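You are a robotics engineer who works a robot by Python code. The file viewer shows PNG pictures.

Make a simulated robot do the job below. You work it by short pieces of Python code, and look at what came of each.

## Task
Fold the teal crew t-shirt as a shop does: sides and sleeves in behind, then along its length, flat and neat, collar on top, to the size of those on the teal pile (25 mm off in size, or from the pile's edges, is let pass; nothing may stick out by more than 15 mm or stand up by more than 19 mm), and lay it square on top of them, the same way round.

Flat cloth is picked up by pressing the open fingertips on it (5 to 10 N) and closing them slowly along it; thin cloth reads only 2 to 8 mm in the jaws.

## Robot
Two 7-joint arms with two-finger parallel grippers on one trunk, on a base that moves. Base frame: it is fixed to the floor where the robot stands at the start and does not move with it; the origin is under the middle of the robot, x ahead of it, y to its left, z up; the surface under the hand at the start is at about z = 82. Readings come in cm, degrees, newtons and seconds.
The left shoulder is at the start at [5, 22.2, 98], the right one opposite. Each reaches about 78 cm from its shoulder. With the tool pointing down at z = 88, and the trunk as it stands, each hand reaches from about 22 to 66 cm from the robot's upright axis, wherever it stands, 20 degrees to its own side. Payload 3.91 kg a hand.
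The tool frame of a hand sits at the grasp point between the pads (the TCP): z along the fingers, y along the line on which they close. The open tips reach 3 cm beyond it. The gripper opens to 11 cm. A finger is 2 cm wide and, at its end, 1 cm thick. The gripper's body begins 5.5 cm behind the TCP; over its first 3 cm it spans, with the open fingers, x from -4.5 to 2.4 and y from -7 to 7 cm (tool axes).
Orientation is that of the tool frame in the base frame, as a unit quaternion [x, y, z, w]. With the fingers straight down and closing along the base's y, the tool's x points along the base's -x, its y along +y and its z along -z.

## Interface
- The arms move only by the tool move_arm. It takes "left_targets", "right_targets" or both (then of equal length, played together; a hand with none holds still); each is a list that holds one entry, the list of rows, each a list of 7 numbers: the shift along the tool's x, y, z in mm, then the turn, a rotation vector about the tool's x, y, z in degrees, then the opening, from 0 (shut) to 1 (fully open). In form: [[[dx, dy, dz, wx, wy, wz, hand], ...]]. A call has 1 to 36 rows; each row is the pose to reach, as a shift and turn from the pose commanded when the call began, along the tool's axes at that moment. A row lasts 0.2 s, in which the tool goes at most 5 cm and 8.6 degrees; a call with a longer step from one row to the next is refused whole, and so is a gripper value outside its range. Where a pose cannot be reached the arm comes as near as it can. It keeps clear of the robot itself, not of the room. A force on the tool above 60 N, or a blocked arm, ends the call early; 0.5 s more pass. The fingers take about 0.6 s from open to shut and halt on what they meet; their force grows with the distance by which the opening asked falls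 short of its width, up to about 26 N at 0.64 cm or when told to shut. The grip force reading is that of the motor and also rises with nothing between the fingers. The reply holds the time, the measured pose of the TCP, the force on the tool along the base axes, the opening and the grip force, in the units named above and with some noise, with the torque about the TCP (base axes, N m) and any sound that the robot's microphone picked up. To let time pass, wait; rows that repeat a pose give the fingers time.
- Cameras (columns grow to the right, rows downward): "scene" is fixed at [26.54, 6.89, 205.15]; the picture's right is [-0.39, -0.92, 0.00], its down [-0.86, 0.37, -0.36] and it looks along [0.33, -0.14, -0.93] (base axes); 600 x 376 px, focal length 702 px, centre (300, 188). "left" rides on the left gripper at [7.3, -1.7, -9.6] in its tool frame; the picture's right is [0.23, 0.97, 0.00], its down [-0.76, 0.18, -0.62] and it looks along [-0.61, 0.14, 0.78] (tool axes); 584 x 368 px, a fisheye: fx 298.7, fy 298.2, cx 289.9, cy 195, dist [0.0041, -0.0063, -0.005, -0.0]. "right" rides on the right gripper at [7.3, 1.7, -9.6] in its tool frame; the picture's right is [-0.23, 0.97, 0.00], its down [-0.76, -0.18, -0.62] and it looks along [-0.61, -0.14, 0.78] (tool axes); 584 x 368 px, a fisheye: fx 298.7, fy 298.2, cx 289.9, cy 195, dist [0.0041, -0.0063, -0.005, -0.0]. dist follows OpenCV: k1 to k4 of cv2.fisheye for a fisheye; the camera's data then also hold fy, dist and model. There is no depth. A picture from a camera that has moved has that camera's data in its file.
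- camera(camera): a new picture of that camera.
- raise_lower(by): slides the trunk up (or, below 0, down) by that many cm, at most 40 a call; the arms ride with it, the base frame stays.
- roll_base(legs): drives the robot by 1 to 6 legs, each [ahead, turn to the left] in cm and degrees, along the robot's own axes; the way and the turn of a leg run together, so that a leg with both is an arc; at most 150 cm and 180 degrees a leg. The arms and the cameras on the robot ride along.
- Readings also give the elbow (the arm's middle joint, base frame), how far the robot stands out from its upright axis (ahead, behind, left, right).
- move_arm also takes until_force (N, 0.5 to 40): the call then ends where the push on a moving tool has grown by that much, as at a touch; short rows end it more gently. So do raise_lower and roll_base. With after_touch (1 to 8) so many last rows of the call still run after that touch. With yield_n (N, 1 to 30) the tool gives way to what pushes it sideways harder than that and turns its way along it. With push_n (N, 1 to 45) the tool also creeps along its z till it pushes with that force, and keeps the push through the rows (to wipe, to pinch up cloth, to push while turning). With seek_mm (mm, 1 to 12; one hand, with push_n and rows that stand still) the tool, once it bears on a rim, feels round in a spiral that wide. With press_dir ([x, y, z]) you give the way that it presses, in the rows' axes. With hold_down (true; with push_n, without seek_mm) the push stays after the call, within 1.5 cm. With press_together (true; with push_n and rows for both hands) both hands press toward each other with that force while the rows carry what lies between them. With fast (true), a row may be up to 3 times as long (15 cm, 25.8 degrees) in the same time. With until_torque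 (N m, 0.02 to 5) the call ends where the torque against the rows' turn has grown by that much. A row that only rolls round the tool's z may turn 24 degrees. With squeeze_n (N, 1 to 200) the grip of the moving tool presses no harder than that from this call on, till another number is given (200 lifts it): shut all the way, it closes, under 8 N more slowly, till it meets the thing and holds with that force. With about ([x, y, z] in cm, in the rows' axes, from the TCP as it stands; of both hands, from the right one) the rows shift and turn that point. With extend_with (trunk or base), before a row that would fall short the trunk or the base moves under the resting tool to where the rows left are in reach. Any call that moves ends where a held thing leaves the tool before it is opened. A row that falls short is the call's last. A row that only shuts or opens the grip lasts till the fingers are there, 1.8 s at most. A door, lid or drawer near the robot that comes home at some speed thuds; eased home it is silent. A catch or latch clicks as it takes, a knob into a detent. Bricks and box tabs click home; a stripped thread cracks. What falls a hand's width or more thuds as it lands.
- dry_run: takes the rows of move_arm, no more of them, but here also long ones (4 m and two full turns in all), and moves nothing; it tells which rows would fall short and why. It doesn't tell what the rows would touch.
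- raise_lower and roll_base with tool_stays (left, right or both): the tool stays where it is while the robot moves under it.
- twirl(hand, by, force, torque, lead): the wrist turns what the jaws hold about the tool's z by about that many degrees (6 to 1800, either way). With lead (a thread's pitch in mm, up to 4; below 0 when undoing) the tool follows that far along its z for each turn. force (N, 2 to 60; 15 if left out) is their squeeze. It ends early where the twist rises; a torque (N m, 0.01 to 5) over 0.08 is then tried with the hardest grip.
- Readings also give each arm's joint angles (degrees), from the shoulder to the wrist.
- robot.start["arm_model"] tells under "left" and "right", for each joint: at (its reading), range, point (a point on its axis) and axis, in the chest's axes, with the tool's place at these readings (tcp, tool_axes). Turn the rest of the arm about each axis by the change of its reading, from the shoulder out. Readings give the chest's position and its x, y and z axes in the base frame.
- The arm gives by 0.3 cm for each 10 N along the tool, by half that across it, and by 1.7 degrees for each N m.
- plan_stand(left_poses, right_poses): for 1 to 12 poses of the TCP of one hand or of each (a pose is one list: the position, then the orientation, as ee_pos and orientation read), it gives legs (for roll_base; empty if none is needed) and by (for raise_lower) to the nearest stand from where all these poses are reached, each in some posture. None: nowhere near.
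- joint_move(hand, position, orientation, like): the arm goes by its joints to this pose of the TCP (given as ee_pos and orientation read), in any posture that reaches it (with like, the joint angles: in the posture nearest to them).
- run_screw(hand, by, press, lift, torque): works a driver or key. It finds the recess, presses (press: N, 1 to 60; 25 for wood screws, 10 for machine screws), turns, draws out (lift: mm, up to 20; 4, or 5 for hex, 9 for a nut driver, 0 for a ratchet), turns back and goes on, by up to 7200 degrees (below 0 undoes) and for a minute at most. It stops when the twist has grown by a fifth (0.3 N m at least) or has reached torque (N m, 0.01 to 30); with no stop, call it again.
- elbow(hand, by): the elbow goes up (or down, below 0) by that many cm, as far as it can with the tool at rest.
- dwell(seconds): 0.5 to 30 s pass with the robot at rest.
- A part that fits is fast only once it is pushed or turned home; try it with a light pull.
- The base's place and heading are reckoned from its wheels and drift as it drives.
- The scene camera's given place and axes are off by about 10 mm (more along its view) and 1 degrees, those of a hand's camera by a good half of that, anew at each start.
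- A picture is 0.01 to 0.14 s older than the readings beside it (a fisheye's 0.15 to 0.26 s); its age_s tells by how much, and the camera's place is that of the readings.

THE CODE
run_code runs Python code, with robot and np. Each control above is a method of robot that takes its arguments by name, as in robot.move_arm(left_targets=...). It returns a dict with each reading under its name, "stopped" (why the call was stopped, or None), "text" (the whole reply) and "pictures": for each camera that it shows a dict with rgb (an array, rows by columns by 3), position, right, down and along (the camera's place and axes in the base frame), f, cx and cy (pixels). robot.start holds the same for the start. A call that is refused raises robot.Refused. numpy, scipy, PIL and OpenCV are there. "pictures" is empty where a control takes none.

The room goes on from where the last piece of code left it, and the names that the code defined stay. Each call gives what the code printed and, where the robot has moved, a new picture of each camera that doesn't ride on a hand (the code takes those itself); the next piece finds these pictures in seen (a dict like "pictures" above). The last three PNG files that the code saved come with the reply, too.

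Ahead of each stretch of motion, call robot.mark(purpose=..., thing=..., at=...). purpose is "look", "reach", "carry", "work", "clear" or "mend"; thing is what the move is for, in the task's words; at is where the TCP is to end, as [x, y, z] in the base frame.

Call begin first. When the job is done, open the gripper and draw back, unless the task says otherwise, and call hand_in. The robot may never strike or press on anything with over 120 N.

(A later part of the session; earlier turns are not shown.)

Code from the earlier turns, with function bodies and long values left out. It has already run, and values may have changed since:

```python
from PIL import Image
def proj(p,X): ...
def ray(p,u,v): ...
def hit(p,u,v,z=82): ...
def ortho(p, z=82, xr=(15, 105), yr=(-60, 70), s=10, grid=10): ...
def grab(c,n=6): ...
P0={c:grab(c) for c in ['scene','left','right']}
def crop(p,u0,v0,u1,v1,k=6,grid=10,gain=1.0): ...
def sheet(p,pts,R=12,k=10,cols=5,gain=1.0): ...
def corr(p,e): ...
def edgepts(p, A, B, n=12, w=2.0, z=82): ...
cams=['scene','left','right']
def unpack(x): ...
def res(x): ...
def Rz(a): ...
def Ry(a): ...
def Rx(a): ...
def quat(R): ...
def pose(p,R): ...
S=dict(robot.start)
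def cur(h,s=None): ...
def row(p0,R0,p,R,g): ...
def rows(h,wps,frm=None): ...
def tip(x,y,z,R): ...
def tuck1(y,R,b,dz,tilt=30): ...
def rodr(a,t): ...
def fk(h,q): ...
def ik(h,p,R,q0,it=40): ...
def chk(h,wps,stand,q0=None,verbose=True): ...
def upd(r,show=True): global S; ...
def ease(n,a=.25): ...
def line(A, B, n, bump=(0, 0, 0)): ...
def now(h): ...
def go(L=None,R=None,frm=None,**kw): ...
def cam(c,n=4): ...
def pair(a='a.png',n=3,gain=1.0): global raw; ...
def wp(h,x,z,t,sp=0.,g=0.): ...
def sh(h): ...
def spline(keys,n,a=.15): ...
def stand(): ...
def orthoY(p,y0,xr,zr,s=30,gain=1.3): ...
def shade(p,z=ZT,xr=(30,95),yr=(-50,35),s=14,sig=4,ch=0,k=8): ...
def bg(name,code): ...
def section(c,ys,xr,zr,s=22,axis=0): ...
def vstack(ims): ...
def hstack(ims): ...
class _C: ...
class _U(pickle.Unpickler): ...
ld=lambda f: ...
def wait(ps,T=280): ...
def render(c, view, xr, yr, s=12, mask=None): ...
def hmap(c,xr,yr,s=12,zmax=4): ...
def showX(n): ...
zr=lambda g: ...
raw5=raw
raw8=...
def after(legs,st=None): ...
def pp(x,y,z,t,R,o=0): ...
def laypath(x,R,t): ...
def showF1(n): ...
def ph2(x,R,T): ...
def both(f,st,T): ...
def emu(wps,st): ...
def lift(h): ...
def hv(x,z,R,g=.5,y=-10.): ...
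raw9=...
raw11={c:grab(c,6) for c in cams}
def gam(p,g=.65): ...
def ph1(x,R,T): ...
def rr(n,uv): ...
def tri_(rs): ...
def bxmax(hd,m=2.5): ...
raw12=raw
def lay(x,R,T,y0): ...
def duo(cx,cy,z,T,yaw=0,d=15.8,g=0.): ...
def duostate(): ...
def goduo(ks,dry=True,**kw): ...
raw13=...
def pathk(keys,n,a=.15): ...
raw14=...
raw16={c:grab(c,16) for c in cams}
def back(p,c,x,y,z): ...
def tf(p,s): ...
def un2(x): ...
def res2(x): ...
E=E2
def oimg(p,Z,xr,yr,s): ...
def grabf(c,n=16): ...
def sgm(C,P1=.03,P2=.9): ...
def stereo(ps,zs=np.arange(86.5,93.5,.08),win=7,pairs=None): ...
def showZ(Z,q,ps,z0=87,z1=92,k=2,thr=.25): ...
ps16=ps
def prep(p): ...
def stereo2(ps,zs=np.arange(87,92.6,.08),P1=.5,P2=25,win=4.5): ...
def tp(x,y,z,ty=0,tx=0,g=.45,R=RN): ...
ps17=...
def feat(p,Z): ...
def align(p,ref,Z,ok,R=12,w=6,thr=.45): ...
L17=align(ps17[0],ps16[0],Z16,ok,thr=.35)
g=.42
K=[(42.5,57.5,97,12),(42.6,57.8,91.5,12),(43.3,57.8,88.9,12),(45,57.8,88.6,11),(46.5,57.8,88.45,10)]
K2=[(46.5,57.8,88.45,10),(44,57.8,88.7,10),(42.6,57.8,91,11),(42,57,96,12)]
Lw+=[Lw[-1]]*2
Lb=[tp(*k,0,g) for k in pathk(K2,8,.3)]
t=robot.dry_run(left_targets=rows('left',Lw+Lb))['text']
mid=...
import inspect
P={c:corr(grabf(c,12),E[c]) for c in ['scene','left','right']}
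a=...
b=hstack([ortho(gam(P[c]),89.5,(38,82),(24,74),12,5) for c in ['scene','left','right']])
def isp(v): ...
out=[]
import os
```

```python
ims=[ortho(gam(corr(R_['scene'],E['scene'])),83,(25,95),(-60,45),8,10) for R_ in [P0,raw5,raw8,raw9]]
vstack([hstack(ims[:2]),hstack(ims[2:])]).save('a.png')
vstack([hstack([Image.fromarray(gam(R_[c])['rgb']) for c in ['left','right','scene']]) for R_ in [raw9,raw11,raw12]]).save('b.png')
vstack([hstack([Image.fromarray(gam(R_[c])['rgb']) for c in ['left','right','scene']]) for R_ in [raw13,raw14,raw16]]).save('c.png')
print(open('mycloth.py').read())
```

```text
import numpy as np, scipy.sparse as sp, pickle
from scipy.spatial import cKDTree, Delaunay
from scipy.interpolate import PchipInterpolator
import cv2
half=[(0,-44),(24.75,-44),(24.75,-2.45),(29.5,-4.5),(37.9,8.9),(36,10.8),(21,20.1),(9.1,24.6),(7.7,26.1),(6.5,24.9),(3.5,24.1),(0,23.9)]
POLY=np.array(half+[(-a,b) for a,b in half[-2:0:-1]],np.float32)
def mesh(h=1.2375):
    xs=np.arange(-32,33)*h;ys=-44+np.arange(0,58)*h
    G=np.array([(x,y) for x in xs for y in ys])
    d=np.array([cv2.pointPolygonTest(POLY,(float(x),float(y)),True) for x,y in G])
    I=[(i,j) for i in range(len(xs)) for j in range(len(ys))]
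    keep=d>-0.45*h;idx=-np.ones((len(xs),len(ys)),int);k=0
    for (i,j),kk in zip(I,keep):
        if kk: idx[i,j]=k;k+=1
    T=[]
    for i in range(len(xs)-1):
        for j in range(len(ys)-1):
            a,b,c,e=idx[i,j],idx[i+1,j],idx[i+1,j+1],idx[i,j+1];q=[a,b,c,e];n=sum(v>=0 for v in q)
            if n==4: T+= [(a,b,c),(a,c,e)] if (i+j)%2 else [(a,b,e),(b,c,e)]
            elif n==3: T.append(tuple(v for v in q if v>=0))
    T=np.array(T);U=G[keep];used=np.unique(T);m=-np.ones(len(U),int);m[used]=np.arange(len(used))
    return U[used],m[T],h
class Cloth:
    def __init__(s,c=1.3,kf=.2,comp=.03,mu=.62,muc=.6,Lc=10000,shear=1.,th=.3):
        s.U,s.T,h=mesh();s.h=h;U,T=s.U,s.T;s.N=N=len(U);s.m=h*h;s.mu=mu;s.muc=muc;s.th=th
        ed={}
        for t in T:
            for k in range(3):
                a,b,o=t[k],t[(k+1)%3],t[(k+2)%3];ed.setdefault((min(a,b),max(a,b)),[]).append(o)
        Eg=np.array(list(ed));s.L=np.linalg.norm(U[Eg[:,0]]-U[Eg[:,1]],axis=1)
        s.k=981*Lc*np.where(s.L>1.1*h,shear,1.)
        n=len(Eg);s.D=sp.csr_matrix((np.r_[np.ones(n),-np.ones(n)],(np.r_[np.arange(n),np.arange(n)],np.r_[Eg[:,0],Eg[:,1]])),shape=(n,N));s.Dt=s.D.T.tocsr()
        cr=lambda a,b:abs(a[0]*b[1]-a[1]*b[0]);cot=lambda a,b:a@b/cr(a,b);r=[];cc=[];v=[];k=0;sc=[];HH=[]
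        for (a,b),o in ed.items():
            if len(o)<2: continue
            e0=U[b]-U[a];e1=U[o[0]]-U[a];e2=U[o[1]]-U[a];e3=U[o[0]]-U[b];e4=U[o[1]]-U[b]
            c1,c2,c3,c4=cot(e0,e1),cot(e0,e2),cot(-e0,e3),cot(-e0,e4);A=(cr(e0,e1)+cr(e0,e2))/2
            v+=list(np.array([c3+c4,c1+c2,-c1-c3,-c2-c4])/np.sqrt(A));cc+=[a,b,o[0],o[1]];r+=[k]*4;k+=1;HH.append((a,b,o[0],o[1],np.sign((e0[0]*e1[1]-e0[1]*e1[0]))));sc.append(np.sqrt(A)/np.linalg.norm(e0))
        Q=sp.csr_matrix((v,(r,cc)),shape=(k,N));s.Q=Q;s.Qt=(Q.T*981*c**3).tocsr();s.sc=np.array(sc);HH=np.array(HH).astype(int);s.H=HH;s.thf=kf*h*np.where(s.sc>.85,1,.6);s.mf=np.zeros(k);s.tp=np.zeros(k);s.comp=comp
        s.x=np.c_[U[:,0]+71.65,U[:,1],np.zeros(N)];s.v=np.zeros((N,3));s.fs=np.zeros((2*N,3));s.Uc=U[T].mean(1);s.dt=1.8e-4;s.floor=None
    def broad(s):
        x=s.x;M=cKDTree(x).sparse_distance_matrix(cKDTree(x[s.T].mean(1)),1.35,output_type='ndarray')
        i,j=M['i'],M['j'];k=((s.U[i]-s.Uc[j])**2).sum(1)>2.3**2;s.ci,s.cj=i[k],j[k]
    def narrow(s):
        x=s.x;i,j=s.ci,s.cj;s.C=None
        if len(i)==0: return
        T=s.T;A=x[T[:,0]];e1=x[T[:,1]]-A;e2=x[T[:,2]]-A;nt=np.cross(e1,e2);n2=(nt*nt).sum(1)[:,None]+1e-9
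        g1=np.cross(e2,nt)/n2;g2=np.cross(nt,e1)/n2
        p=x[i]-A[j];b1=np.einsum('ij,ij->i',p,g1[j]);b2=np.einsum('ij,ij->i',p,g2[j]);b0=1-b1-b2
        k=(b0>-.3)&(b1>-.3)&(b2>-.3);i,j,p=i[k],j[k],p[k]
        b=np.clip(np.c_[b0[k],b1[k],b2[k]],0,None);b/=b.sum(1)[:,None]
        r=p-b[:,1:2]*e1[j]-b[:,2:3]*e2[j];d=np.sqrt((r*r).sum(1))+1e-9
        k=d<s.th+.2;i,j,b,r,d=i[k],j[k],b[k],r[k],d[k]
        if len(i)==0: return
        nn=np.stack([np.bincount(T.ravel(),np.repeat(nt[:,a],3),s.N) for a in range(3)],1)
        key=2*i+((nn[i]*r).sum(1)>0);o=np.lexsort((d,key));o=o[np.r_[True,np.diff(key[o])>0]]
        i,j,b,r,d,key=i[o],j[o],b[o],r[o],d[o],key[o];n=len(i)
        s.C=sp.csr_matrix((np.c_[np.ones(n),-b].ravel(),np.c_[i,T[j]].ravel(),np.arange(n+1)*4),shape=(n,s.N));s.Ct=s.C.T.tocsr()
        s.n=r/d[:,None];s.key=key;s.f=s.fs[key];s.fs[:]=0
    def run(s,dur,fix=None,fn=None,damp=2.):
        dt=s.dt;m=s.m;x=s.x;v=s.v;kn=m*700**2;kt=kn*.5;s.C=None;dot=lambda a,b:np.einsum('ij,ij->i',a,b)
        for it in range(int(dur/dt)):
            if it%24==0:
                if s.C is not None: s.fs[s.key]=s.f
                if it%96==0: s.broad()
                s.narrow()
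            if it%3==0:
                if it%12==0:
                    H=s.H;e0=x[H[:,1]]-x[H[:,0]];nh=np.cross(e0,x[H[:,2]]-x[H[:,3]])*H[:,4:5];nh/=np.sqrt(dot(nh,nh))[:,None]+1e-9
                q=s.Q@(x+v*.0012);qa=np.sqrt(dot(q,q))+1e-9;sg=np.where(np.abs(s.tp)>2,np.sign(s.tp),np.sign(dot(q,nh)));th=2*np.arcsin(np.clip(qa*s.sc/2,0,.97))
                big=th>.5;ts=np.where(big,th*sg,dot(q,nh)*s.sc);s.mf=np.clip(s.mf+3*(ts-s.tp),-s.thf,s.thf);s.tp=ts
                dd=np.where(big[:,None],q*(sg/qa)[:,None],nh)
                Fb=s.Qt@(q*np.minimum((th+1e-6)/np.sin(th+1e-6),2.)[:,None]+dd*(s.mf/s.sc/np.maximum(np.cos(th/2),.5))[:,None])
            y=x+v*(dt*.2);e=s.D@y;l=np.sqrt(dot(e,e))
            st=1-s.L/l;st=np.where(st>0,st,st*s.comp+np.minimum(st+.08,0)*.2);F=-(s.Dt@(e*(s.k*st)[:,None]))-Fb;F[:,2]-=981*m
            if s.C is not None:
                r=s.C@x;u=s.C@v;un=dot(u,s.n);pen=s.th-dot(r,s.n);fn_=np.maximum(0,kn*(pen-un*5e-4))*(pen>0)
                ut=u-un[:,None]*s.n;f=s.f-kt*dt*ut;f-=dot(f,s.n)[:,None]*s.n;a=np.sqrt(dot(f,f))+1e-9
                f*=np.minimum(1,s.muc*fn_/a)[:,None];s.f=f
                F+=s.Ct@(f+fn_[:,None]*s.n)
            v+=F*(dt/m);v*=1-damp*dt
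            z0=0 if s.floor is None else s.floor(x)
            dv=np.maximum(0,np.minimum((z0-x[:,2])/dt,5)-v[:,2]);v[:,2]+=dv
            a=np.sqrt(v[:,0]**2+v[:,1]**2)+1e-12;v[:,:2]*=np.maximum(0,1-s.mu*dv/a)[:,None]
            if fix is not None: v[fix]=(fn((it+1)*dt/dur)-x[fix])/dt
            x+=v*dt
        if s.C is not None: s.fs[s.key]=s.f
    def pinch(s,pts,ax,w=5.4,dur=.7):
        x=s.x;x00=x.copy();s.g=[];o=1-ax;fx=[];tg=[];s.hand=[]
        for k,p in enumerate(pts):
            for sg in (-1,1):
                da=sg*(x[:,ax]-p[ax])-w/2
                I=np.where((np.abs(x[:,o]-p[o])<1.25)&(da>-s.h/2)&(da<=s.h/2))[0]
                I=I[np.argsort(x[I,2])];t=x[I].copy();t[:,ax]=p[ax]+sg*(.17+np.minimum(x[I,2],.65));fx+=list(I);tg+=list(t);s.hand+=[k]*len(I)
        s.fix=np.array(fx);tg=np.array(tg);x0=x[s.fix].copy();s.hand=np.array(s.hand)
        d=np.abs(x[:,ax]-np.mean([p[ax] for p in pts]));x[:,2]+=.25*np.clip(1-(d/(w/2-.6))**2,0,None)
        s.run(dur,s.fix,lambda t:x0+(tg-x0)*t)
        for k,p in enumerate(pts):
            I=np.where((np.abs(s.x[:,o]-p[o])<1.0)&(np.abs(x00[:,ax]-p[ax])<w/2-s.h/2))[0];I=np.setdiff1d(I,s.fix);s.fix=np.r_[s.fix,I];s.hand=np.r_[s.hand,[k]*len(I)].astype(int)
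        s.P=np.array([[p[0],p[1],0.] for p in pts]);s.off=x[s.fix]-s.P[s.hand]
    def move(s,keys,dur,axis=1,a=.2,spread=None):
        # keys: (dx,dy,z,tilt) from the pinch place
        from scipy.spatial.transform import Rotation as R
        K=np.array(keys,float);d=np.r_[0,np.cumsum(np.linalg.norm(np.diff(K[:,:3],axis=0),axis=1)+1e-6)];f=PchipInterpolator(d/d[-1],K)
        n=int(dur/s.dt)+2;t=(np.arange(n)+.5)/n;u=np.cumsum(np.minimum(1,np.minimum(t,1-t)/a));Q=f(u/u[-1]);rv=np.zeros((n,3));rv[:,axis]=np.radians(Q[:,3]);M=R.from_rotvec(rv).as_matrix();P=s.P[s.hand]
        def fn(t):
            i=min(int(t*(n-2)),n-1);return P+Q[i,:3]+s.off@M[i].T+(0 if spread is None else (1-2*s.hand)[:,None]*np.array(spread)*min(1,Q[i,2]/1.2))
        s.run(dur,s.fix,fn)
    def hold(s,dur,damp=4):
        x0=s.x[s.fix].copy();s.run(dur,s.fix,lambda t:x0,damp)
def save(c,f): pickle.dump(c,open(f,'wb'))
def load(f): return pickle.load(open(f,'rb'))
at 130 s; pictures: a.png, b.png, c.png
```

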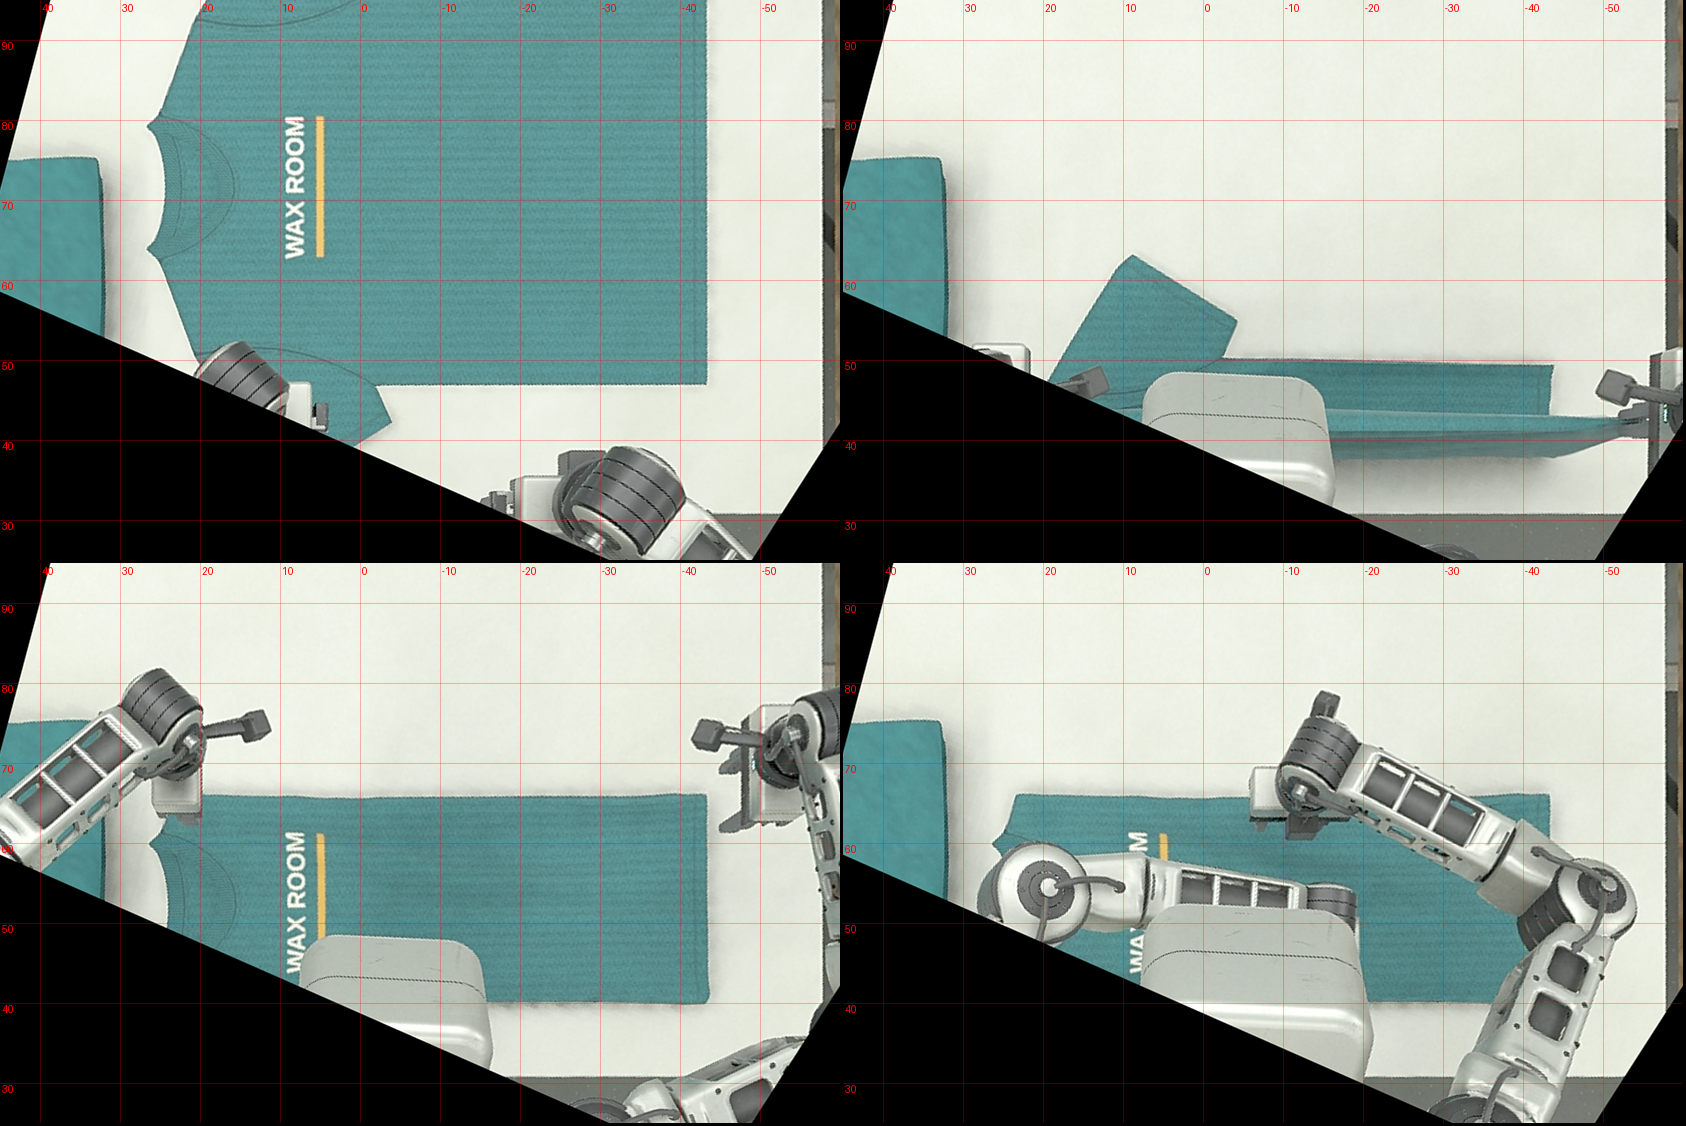

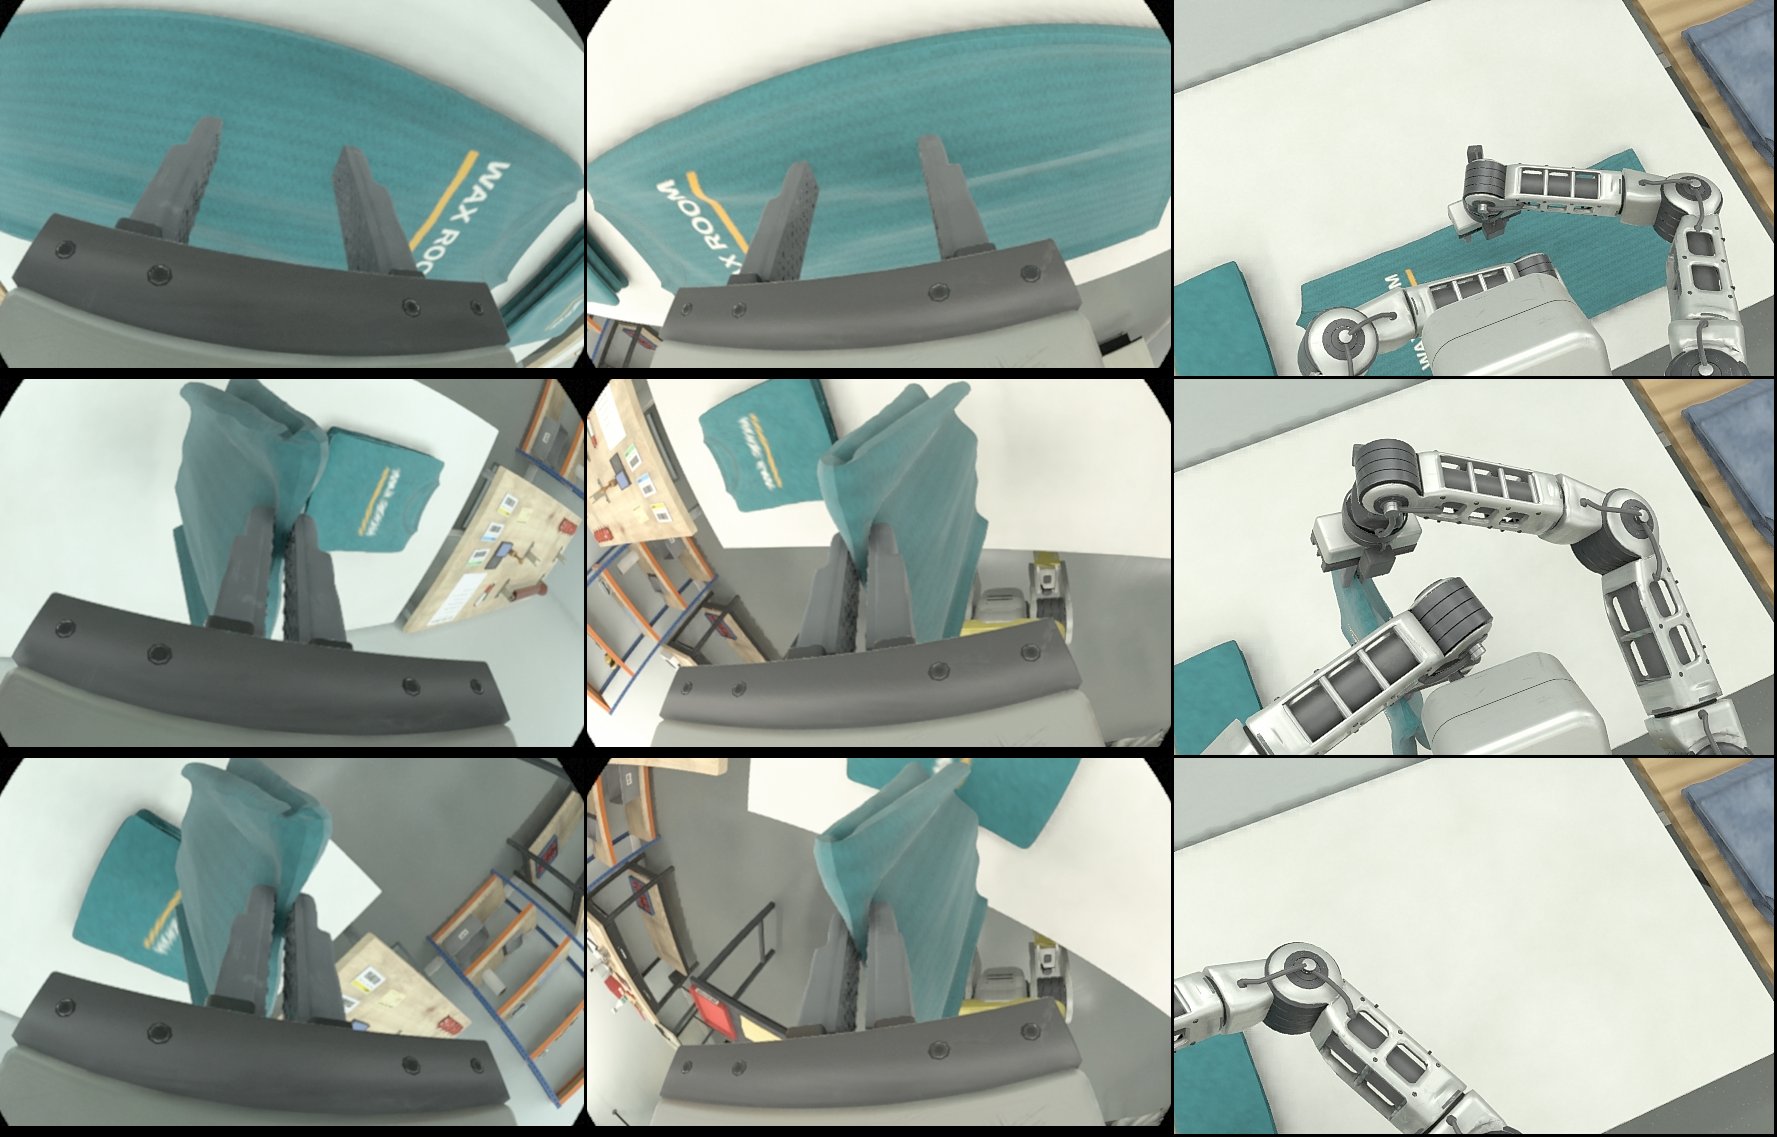

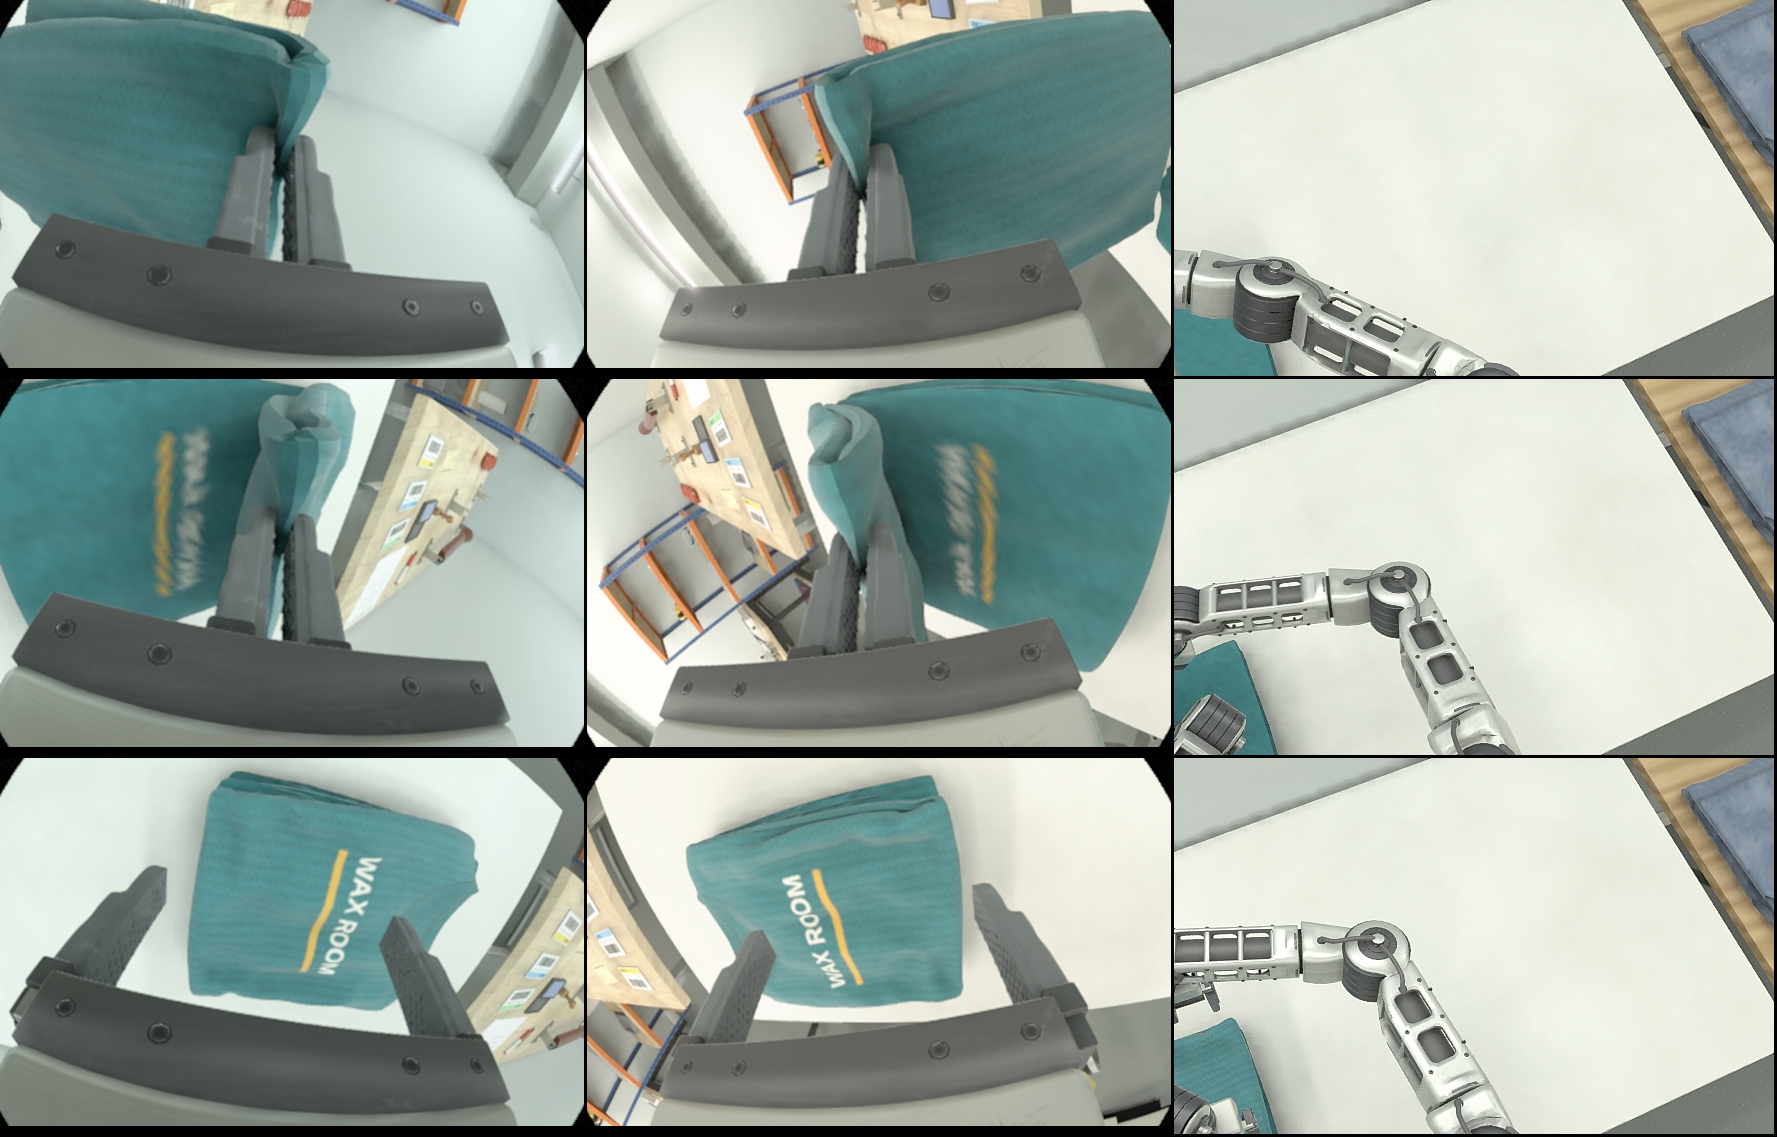

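```python
P={c:corr(grabf(c,24),E[c]) for c in ['left','right']}
def enh(p,lo=20,hi=170,g=.8):
    q=dict(p);a=p['rgbf'][...,1] if 'rgbf' in p else p['rgb'][...,1].astype(float);a=np.clip((a-lo)/(hi-lo),0,1)**g;q['rgb']=(np.repeat(a[...,None],3,2)*255).astype(np.uint8);return q
vstack([crop(enh(P['right']),195,0,545,90,5,20),crop(enh(P['left']),0,100,350,190,5,20)]).save('a.png')
vstack([crop(enh(ps16[1]),90,0,400,130,5,20),crop(enh(ps16[0]),190,0,500,130,5,20)]).save('b.png')
vstack([crop(enh(L17),0,100,420,200,4,20),crop(enh(mid['left']),0,100,420,250,4,20)]).save('c.png')
```

```text
at 130 s; pictures: a.png, b.png, c.png
```

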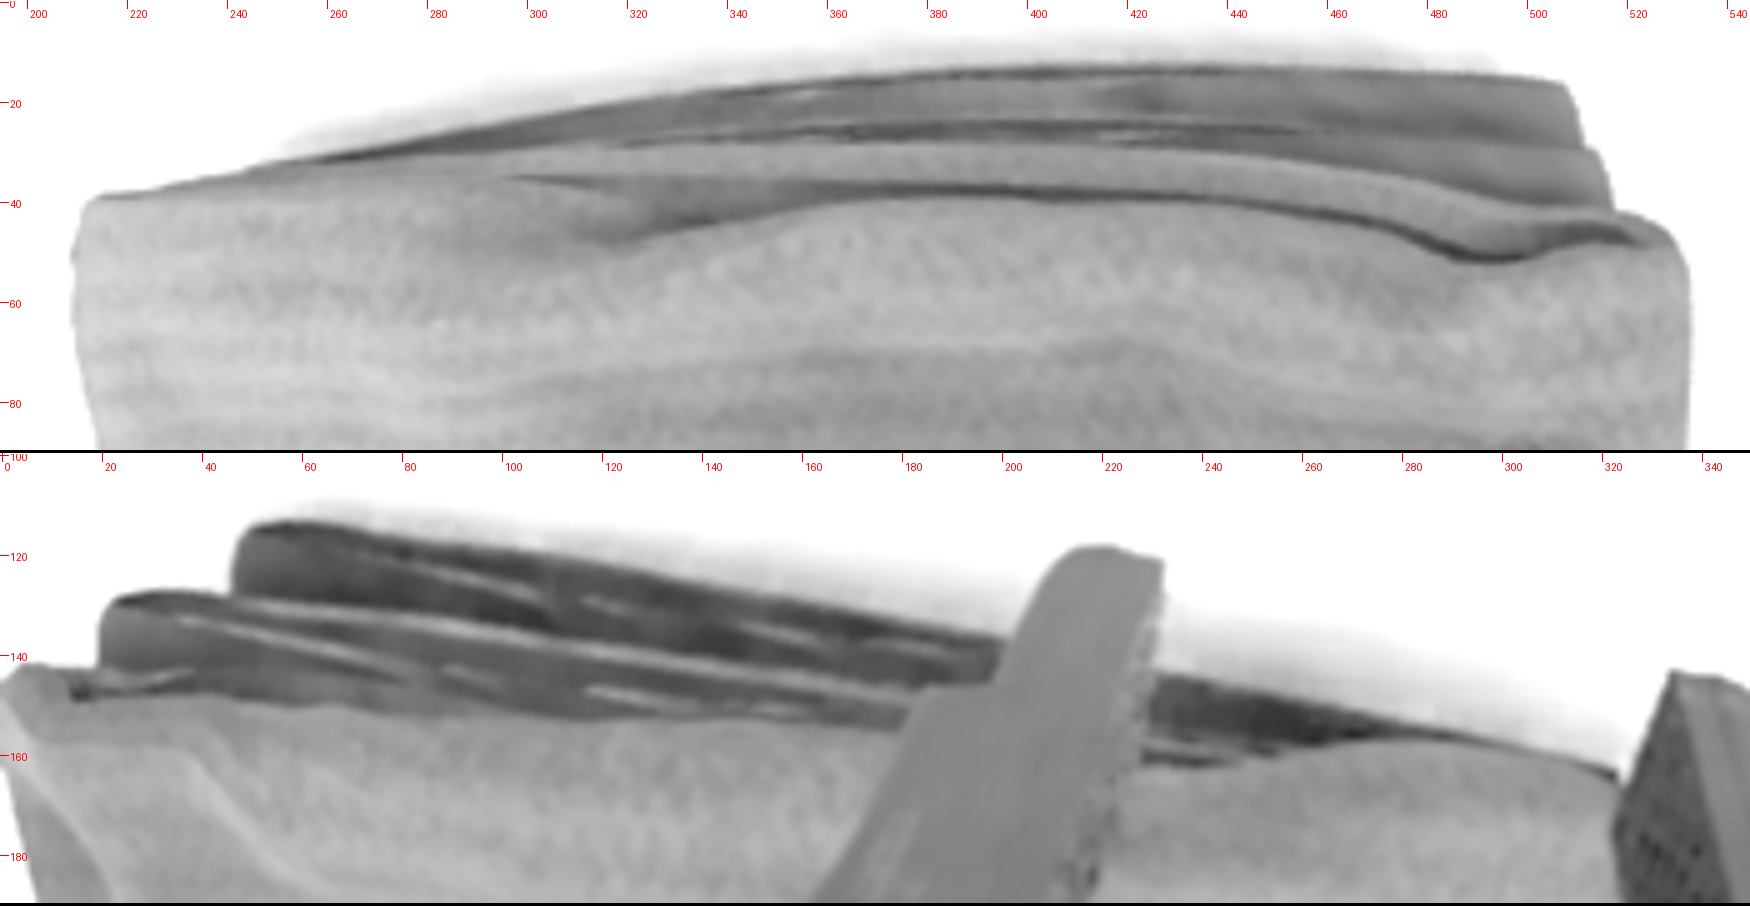

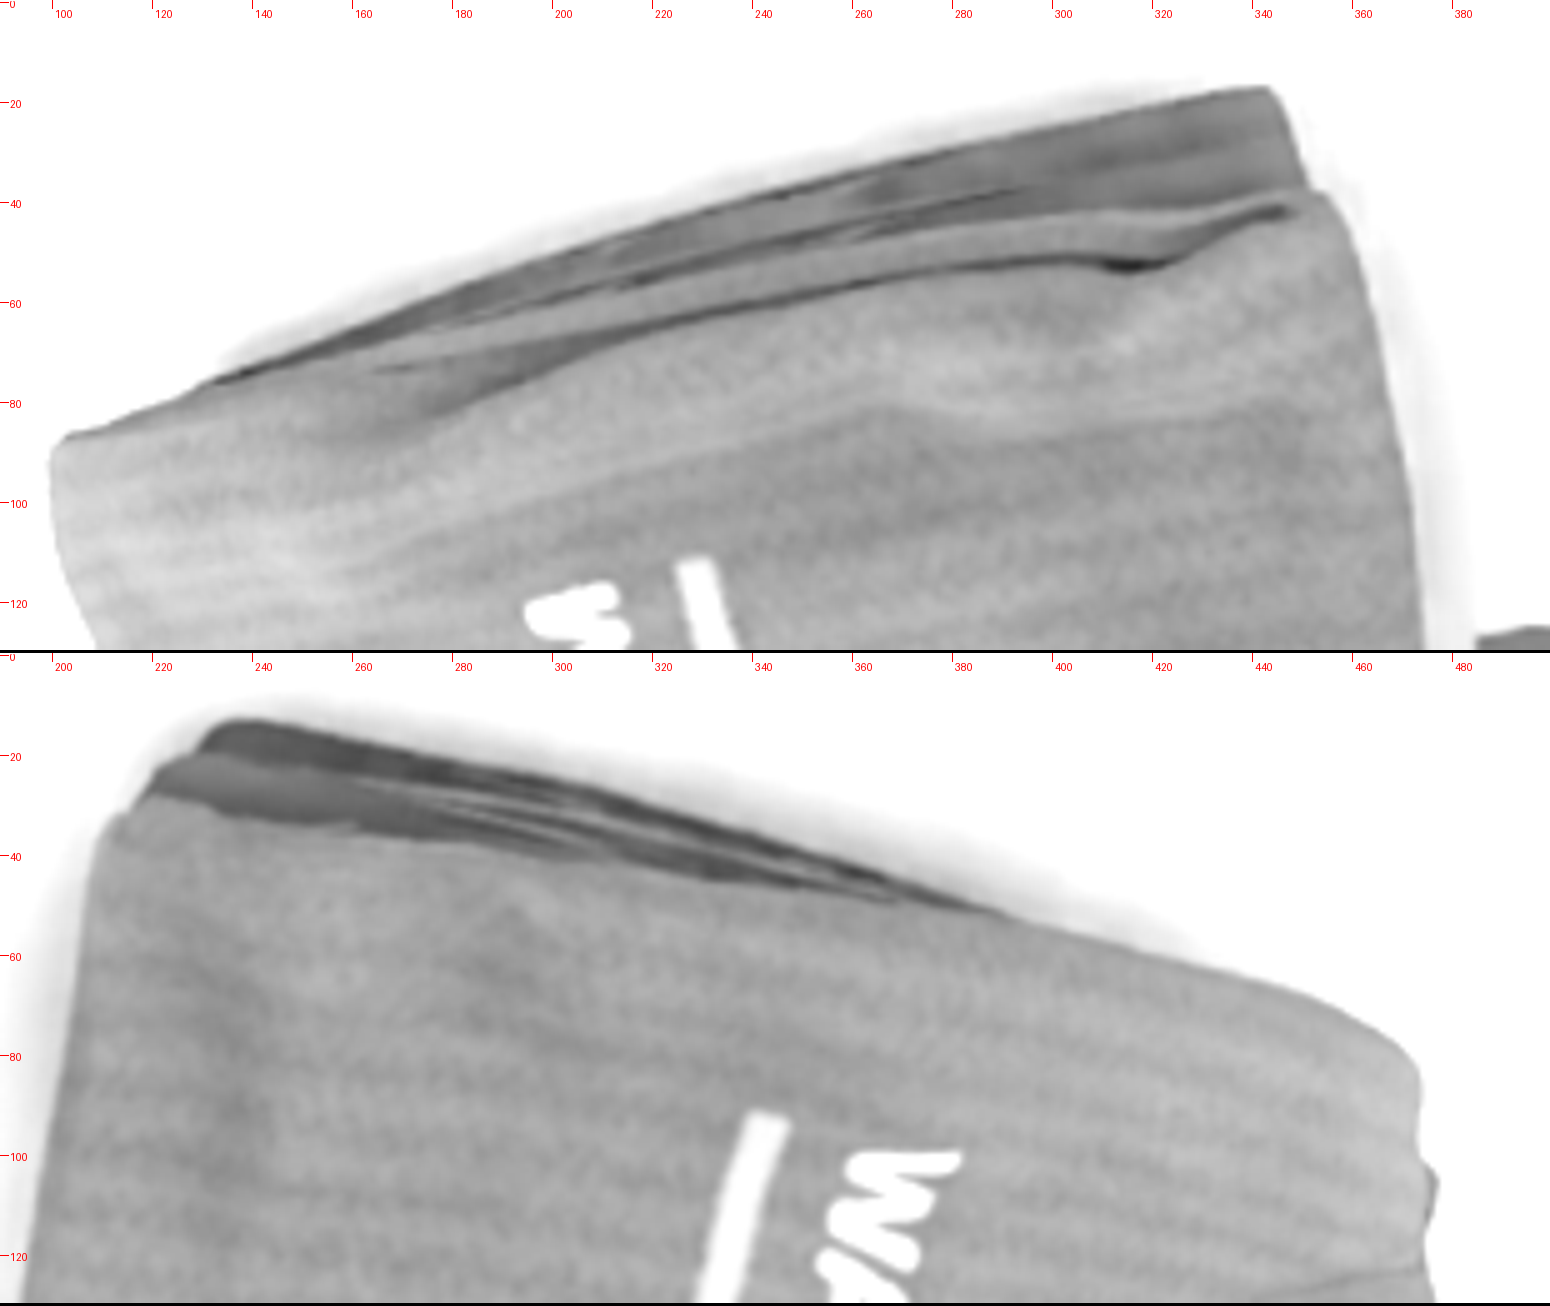

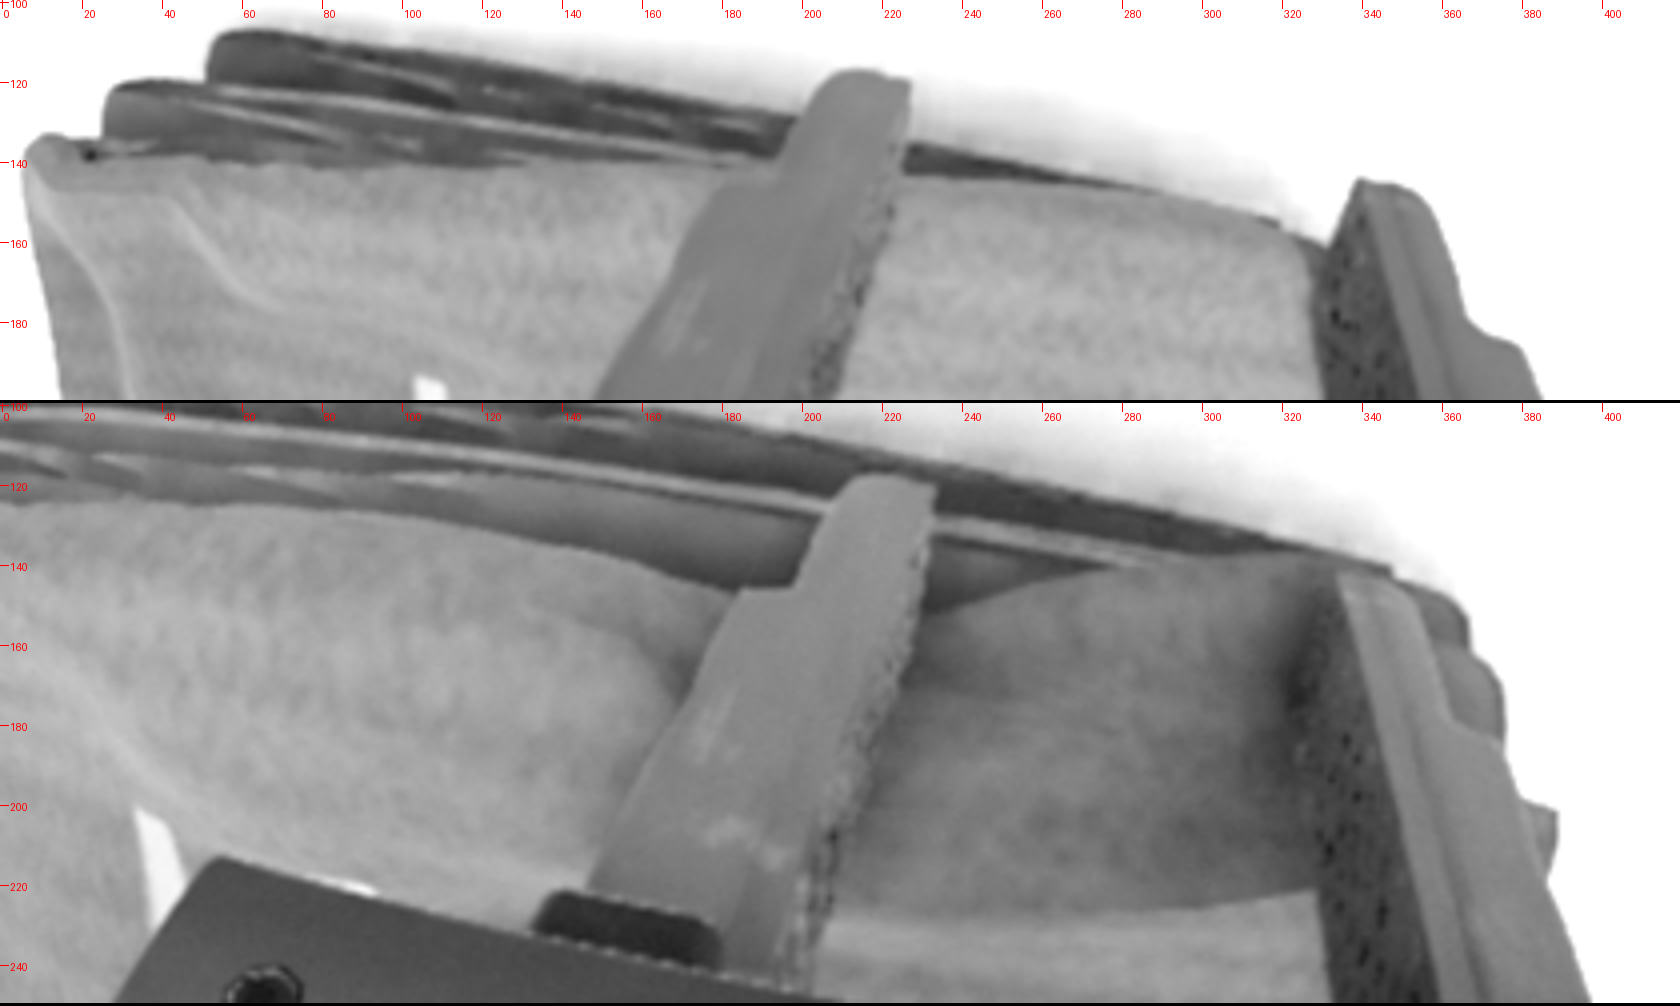

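```python
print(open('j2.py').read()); print(open('j2.log').read()[-1500:])
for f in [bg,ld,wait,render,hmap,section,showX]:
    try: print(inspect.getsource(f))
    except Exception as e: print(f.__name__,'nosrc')
print(os.cpu_count())
import shutil;print(shutil.which('gcc'),shutil.which('cc'),shutil.which('g++'),shutil.which('clang'))
try:
    import numba;print('numba')
except Exception as e: print(e)
print(sorted([(os.path.getmtime(f),f) for f in os.listdir('.') if f.endswith('.pk')])[-16:])
```

```text
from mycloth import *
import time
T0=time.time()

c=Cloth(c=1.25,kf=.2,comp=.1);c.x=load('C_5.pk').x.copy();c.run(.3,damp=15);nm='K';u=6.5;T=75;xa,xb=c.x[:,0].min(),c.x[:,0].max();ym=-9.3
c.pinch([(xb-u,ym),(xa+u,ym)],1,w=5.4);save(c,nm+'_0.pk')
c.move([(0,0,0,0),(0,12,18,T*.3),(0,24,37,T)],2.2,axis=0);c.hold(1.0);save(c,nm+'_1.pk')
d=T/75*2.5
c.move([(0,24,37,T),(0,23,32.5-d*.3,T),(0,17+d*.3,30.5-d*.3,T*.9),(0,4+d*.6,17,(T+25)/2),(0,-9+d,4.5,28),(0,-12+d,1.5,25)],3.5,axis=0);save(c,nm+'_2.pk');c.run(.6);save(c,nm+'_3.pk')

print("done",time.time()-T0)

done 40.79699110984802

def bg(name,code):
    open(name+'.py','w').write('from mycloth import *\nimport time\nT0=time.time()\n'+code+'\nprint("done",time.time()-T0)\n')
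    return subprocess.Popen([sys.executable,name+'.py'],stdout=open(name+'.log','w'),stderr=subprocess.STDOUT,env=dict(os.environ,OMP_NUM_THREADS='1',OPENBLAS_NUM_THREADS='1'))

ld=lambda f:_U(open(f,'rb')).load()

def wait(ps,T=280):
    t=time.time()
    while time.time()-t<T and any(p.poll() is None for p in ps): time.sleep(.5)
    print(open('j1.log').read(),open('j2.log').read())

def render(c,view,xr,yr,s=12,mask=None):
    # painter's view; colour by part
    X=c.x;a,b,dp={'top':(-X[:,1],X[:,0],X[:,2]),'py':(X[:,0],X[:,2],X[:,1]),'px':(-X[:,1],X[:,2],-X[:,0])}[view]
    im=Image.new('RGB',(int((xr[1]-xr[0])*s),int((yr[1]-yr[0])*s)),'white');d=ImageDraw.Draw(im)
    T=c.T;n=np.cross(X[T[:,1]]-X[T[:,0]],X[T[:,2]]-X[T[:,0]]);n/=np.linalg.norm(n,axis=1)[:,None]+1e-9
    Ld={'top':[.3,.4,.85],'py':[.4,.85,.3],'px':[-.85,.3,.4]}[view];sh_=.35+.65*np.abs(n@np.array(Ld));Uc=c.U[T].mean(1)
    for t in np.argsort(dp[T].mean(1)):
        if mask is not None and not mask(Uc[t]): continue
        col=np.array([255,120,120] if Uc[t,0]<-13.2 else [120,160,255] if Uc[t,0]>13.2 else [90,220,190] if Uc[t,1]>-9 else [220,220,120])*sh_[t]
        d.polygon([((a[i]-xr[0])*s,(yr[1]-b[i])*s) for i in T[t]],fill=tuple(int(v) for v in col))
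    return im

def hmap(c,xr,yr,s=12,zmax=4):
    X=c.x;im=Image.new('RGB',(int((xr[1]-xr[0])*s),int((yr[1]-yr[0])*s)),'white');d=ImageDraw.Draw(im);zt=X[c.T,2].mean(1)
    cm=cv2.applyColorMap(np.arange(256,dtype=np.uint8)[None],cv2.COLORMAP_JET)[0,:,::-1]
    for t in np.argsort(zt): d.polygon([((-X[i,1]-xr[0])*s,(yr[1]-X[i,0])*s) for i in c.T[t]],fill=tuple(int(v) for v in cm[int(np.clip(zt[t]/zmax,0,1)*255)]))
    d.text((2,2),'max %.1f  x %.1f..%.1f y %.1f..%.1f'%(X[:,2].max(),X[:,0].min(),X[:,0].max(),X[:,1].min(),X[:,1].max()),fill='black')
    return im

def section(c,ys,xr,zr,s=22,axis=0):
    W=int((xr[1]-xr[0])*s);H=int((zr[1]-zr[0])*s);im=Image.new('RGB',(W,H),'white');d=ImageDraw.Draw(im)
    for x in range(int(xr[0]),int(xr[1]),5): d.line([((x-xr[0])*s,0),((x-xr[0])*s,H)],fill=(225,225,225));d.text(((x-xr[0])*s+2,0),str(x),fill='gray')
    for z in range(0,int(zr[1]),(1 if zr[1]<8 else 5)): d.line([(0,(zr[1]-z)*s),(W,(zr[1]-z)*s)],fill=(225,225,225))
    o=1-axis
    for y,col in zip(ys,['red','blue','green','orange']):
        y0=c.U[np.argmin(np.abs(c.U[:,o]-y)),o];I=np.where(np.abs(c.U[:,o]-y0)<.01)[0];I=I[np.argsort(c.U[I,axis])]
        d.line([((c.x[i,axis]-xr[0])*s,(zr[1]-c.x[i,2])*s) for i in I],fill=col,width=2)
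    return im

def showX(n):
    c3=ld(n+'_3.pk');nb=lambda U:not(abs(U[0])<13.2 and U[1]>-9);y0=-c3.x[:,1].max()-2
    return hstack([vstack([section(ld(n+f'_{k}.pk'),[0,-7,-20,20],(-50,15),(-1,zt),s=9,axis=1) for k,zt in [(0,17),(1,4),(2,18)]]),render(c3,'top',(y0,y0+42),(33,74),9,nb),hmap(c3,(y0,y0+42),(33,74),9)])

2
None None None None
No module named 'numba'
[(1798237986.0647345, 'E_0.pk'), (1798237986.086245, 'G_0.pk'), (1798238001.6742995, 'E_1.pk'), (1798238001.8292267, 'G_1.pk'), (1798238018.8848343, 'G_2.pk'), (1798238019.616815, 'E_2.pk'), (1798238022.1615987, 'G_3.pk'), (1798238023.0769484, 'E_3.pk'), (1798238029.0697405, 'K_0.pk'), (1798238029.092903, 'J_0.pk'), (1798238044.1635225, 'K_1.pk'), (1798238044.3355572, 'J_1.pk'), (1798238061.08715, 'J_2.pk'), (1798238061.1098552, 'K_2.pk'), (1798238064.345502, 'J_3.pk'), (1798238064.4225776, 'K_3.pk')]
at 130 s; pictures: none, as the robot has not moved
```

```python
ims=[]
for n in ['E','G','J','K']:
    c=ld(n+'_3.pk');y0=-c.x[:,1].max()-2;x0=c.x[:,0].min()-4
    nb=lambda U:not(abs(U[0])<13.2 and U[1]>-9)
    ims.append(hstack([render(c,'top',(y0,y0+42),(x0,x0+38),9),render(c,'top',(y0,y0+42),(x0,x0+38),9,nb),hmap(c,(y0,y0+42),(x0,x0+38),9),vstack([section(c,[18,-38],(x0,x0+38),(-.5,4.5),16),section(c,[8,-27],(x0,x0+38),(-.5,4.5),16),section(c,[0,-19],(x0,x0+38),(-.5,4.5),16)])]))
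vstack(ims).save('a.png')
Z18,q18=stereo2(ps16);showZ(Z18,q18,ps16,88,92,thr=.2).save('b.png')
```

```text
at 130 s; pictures: a.png, b.png
```

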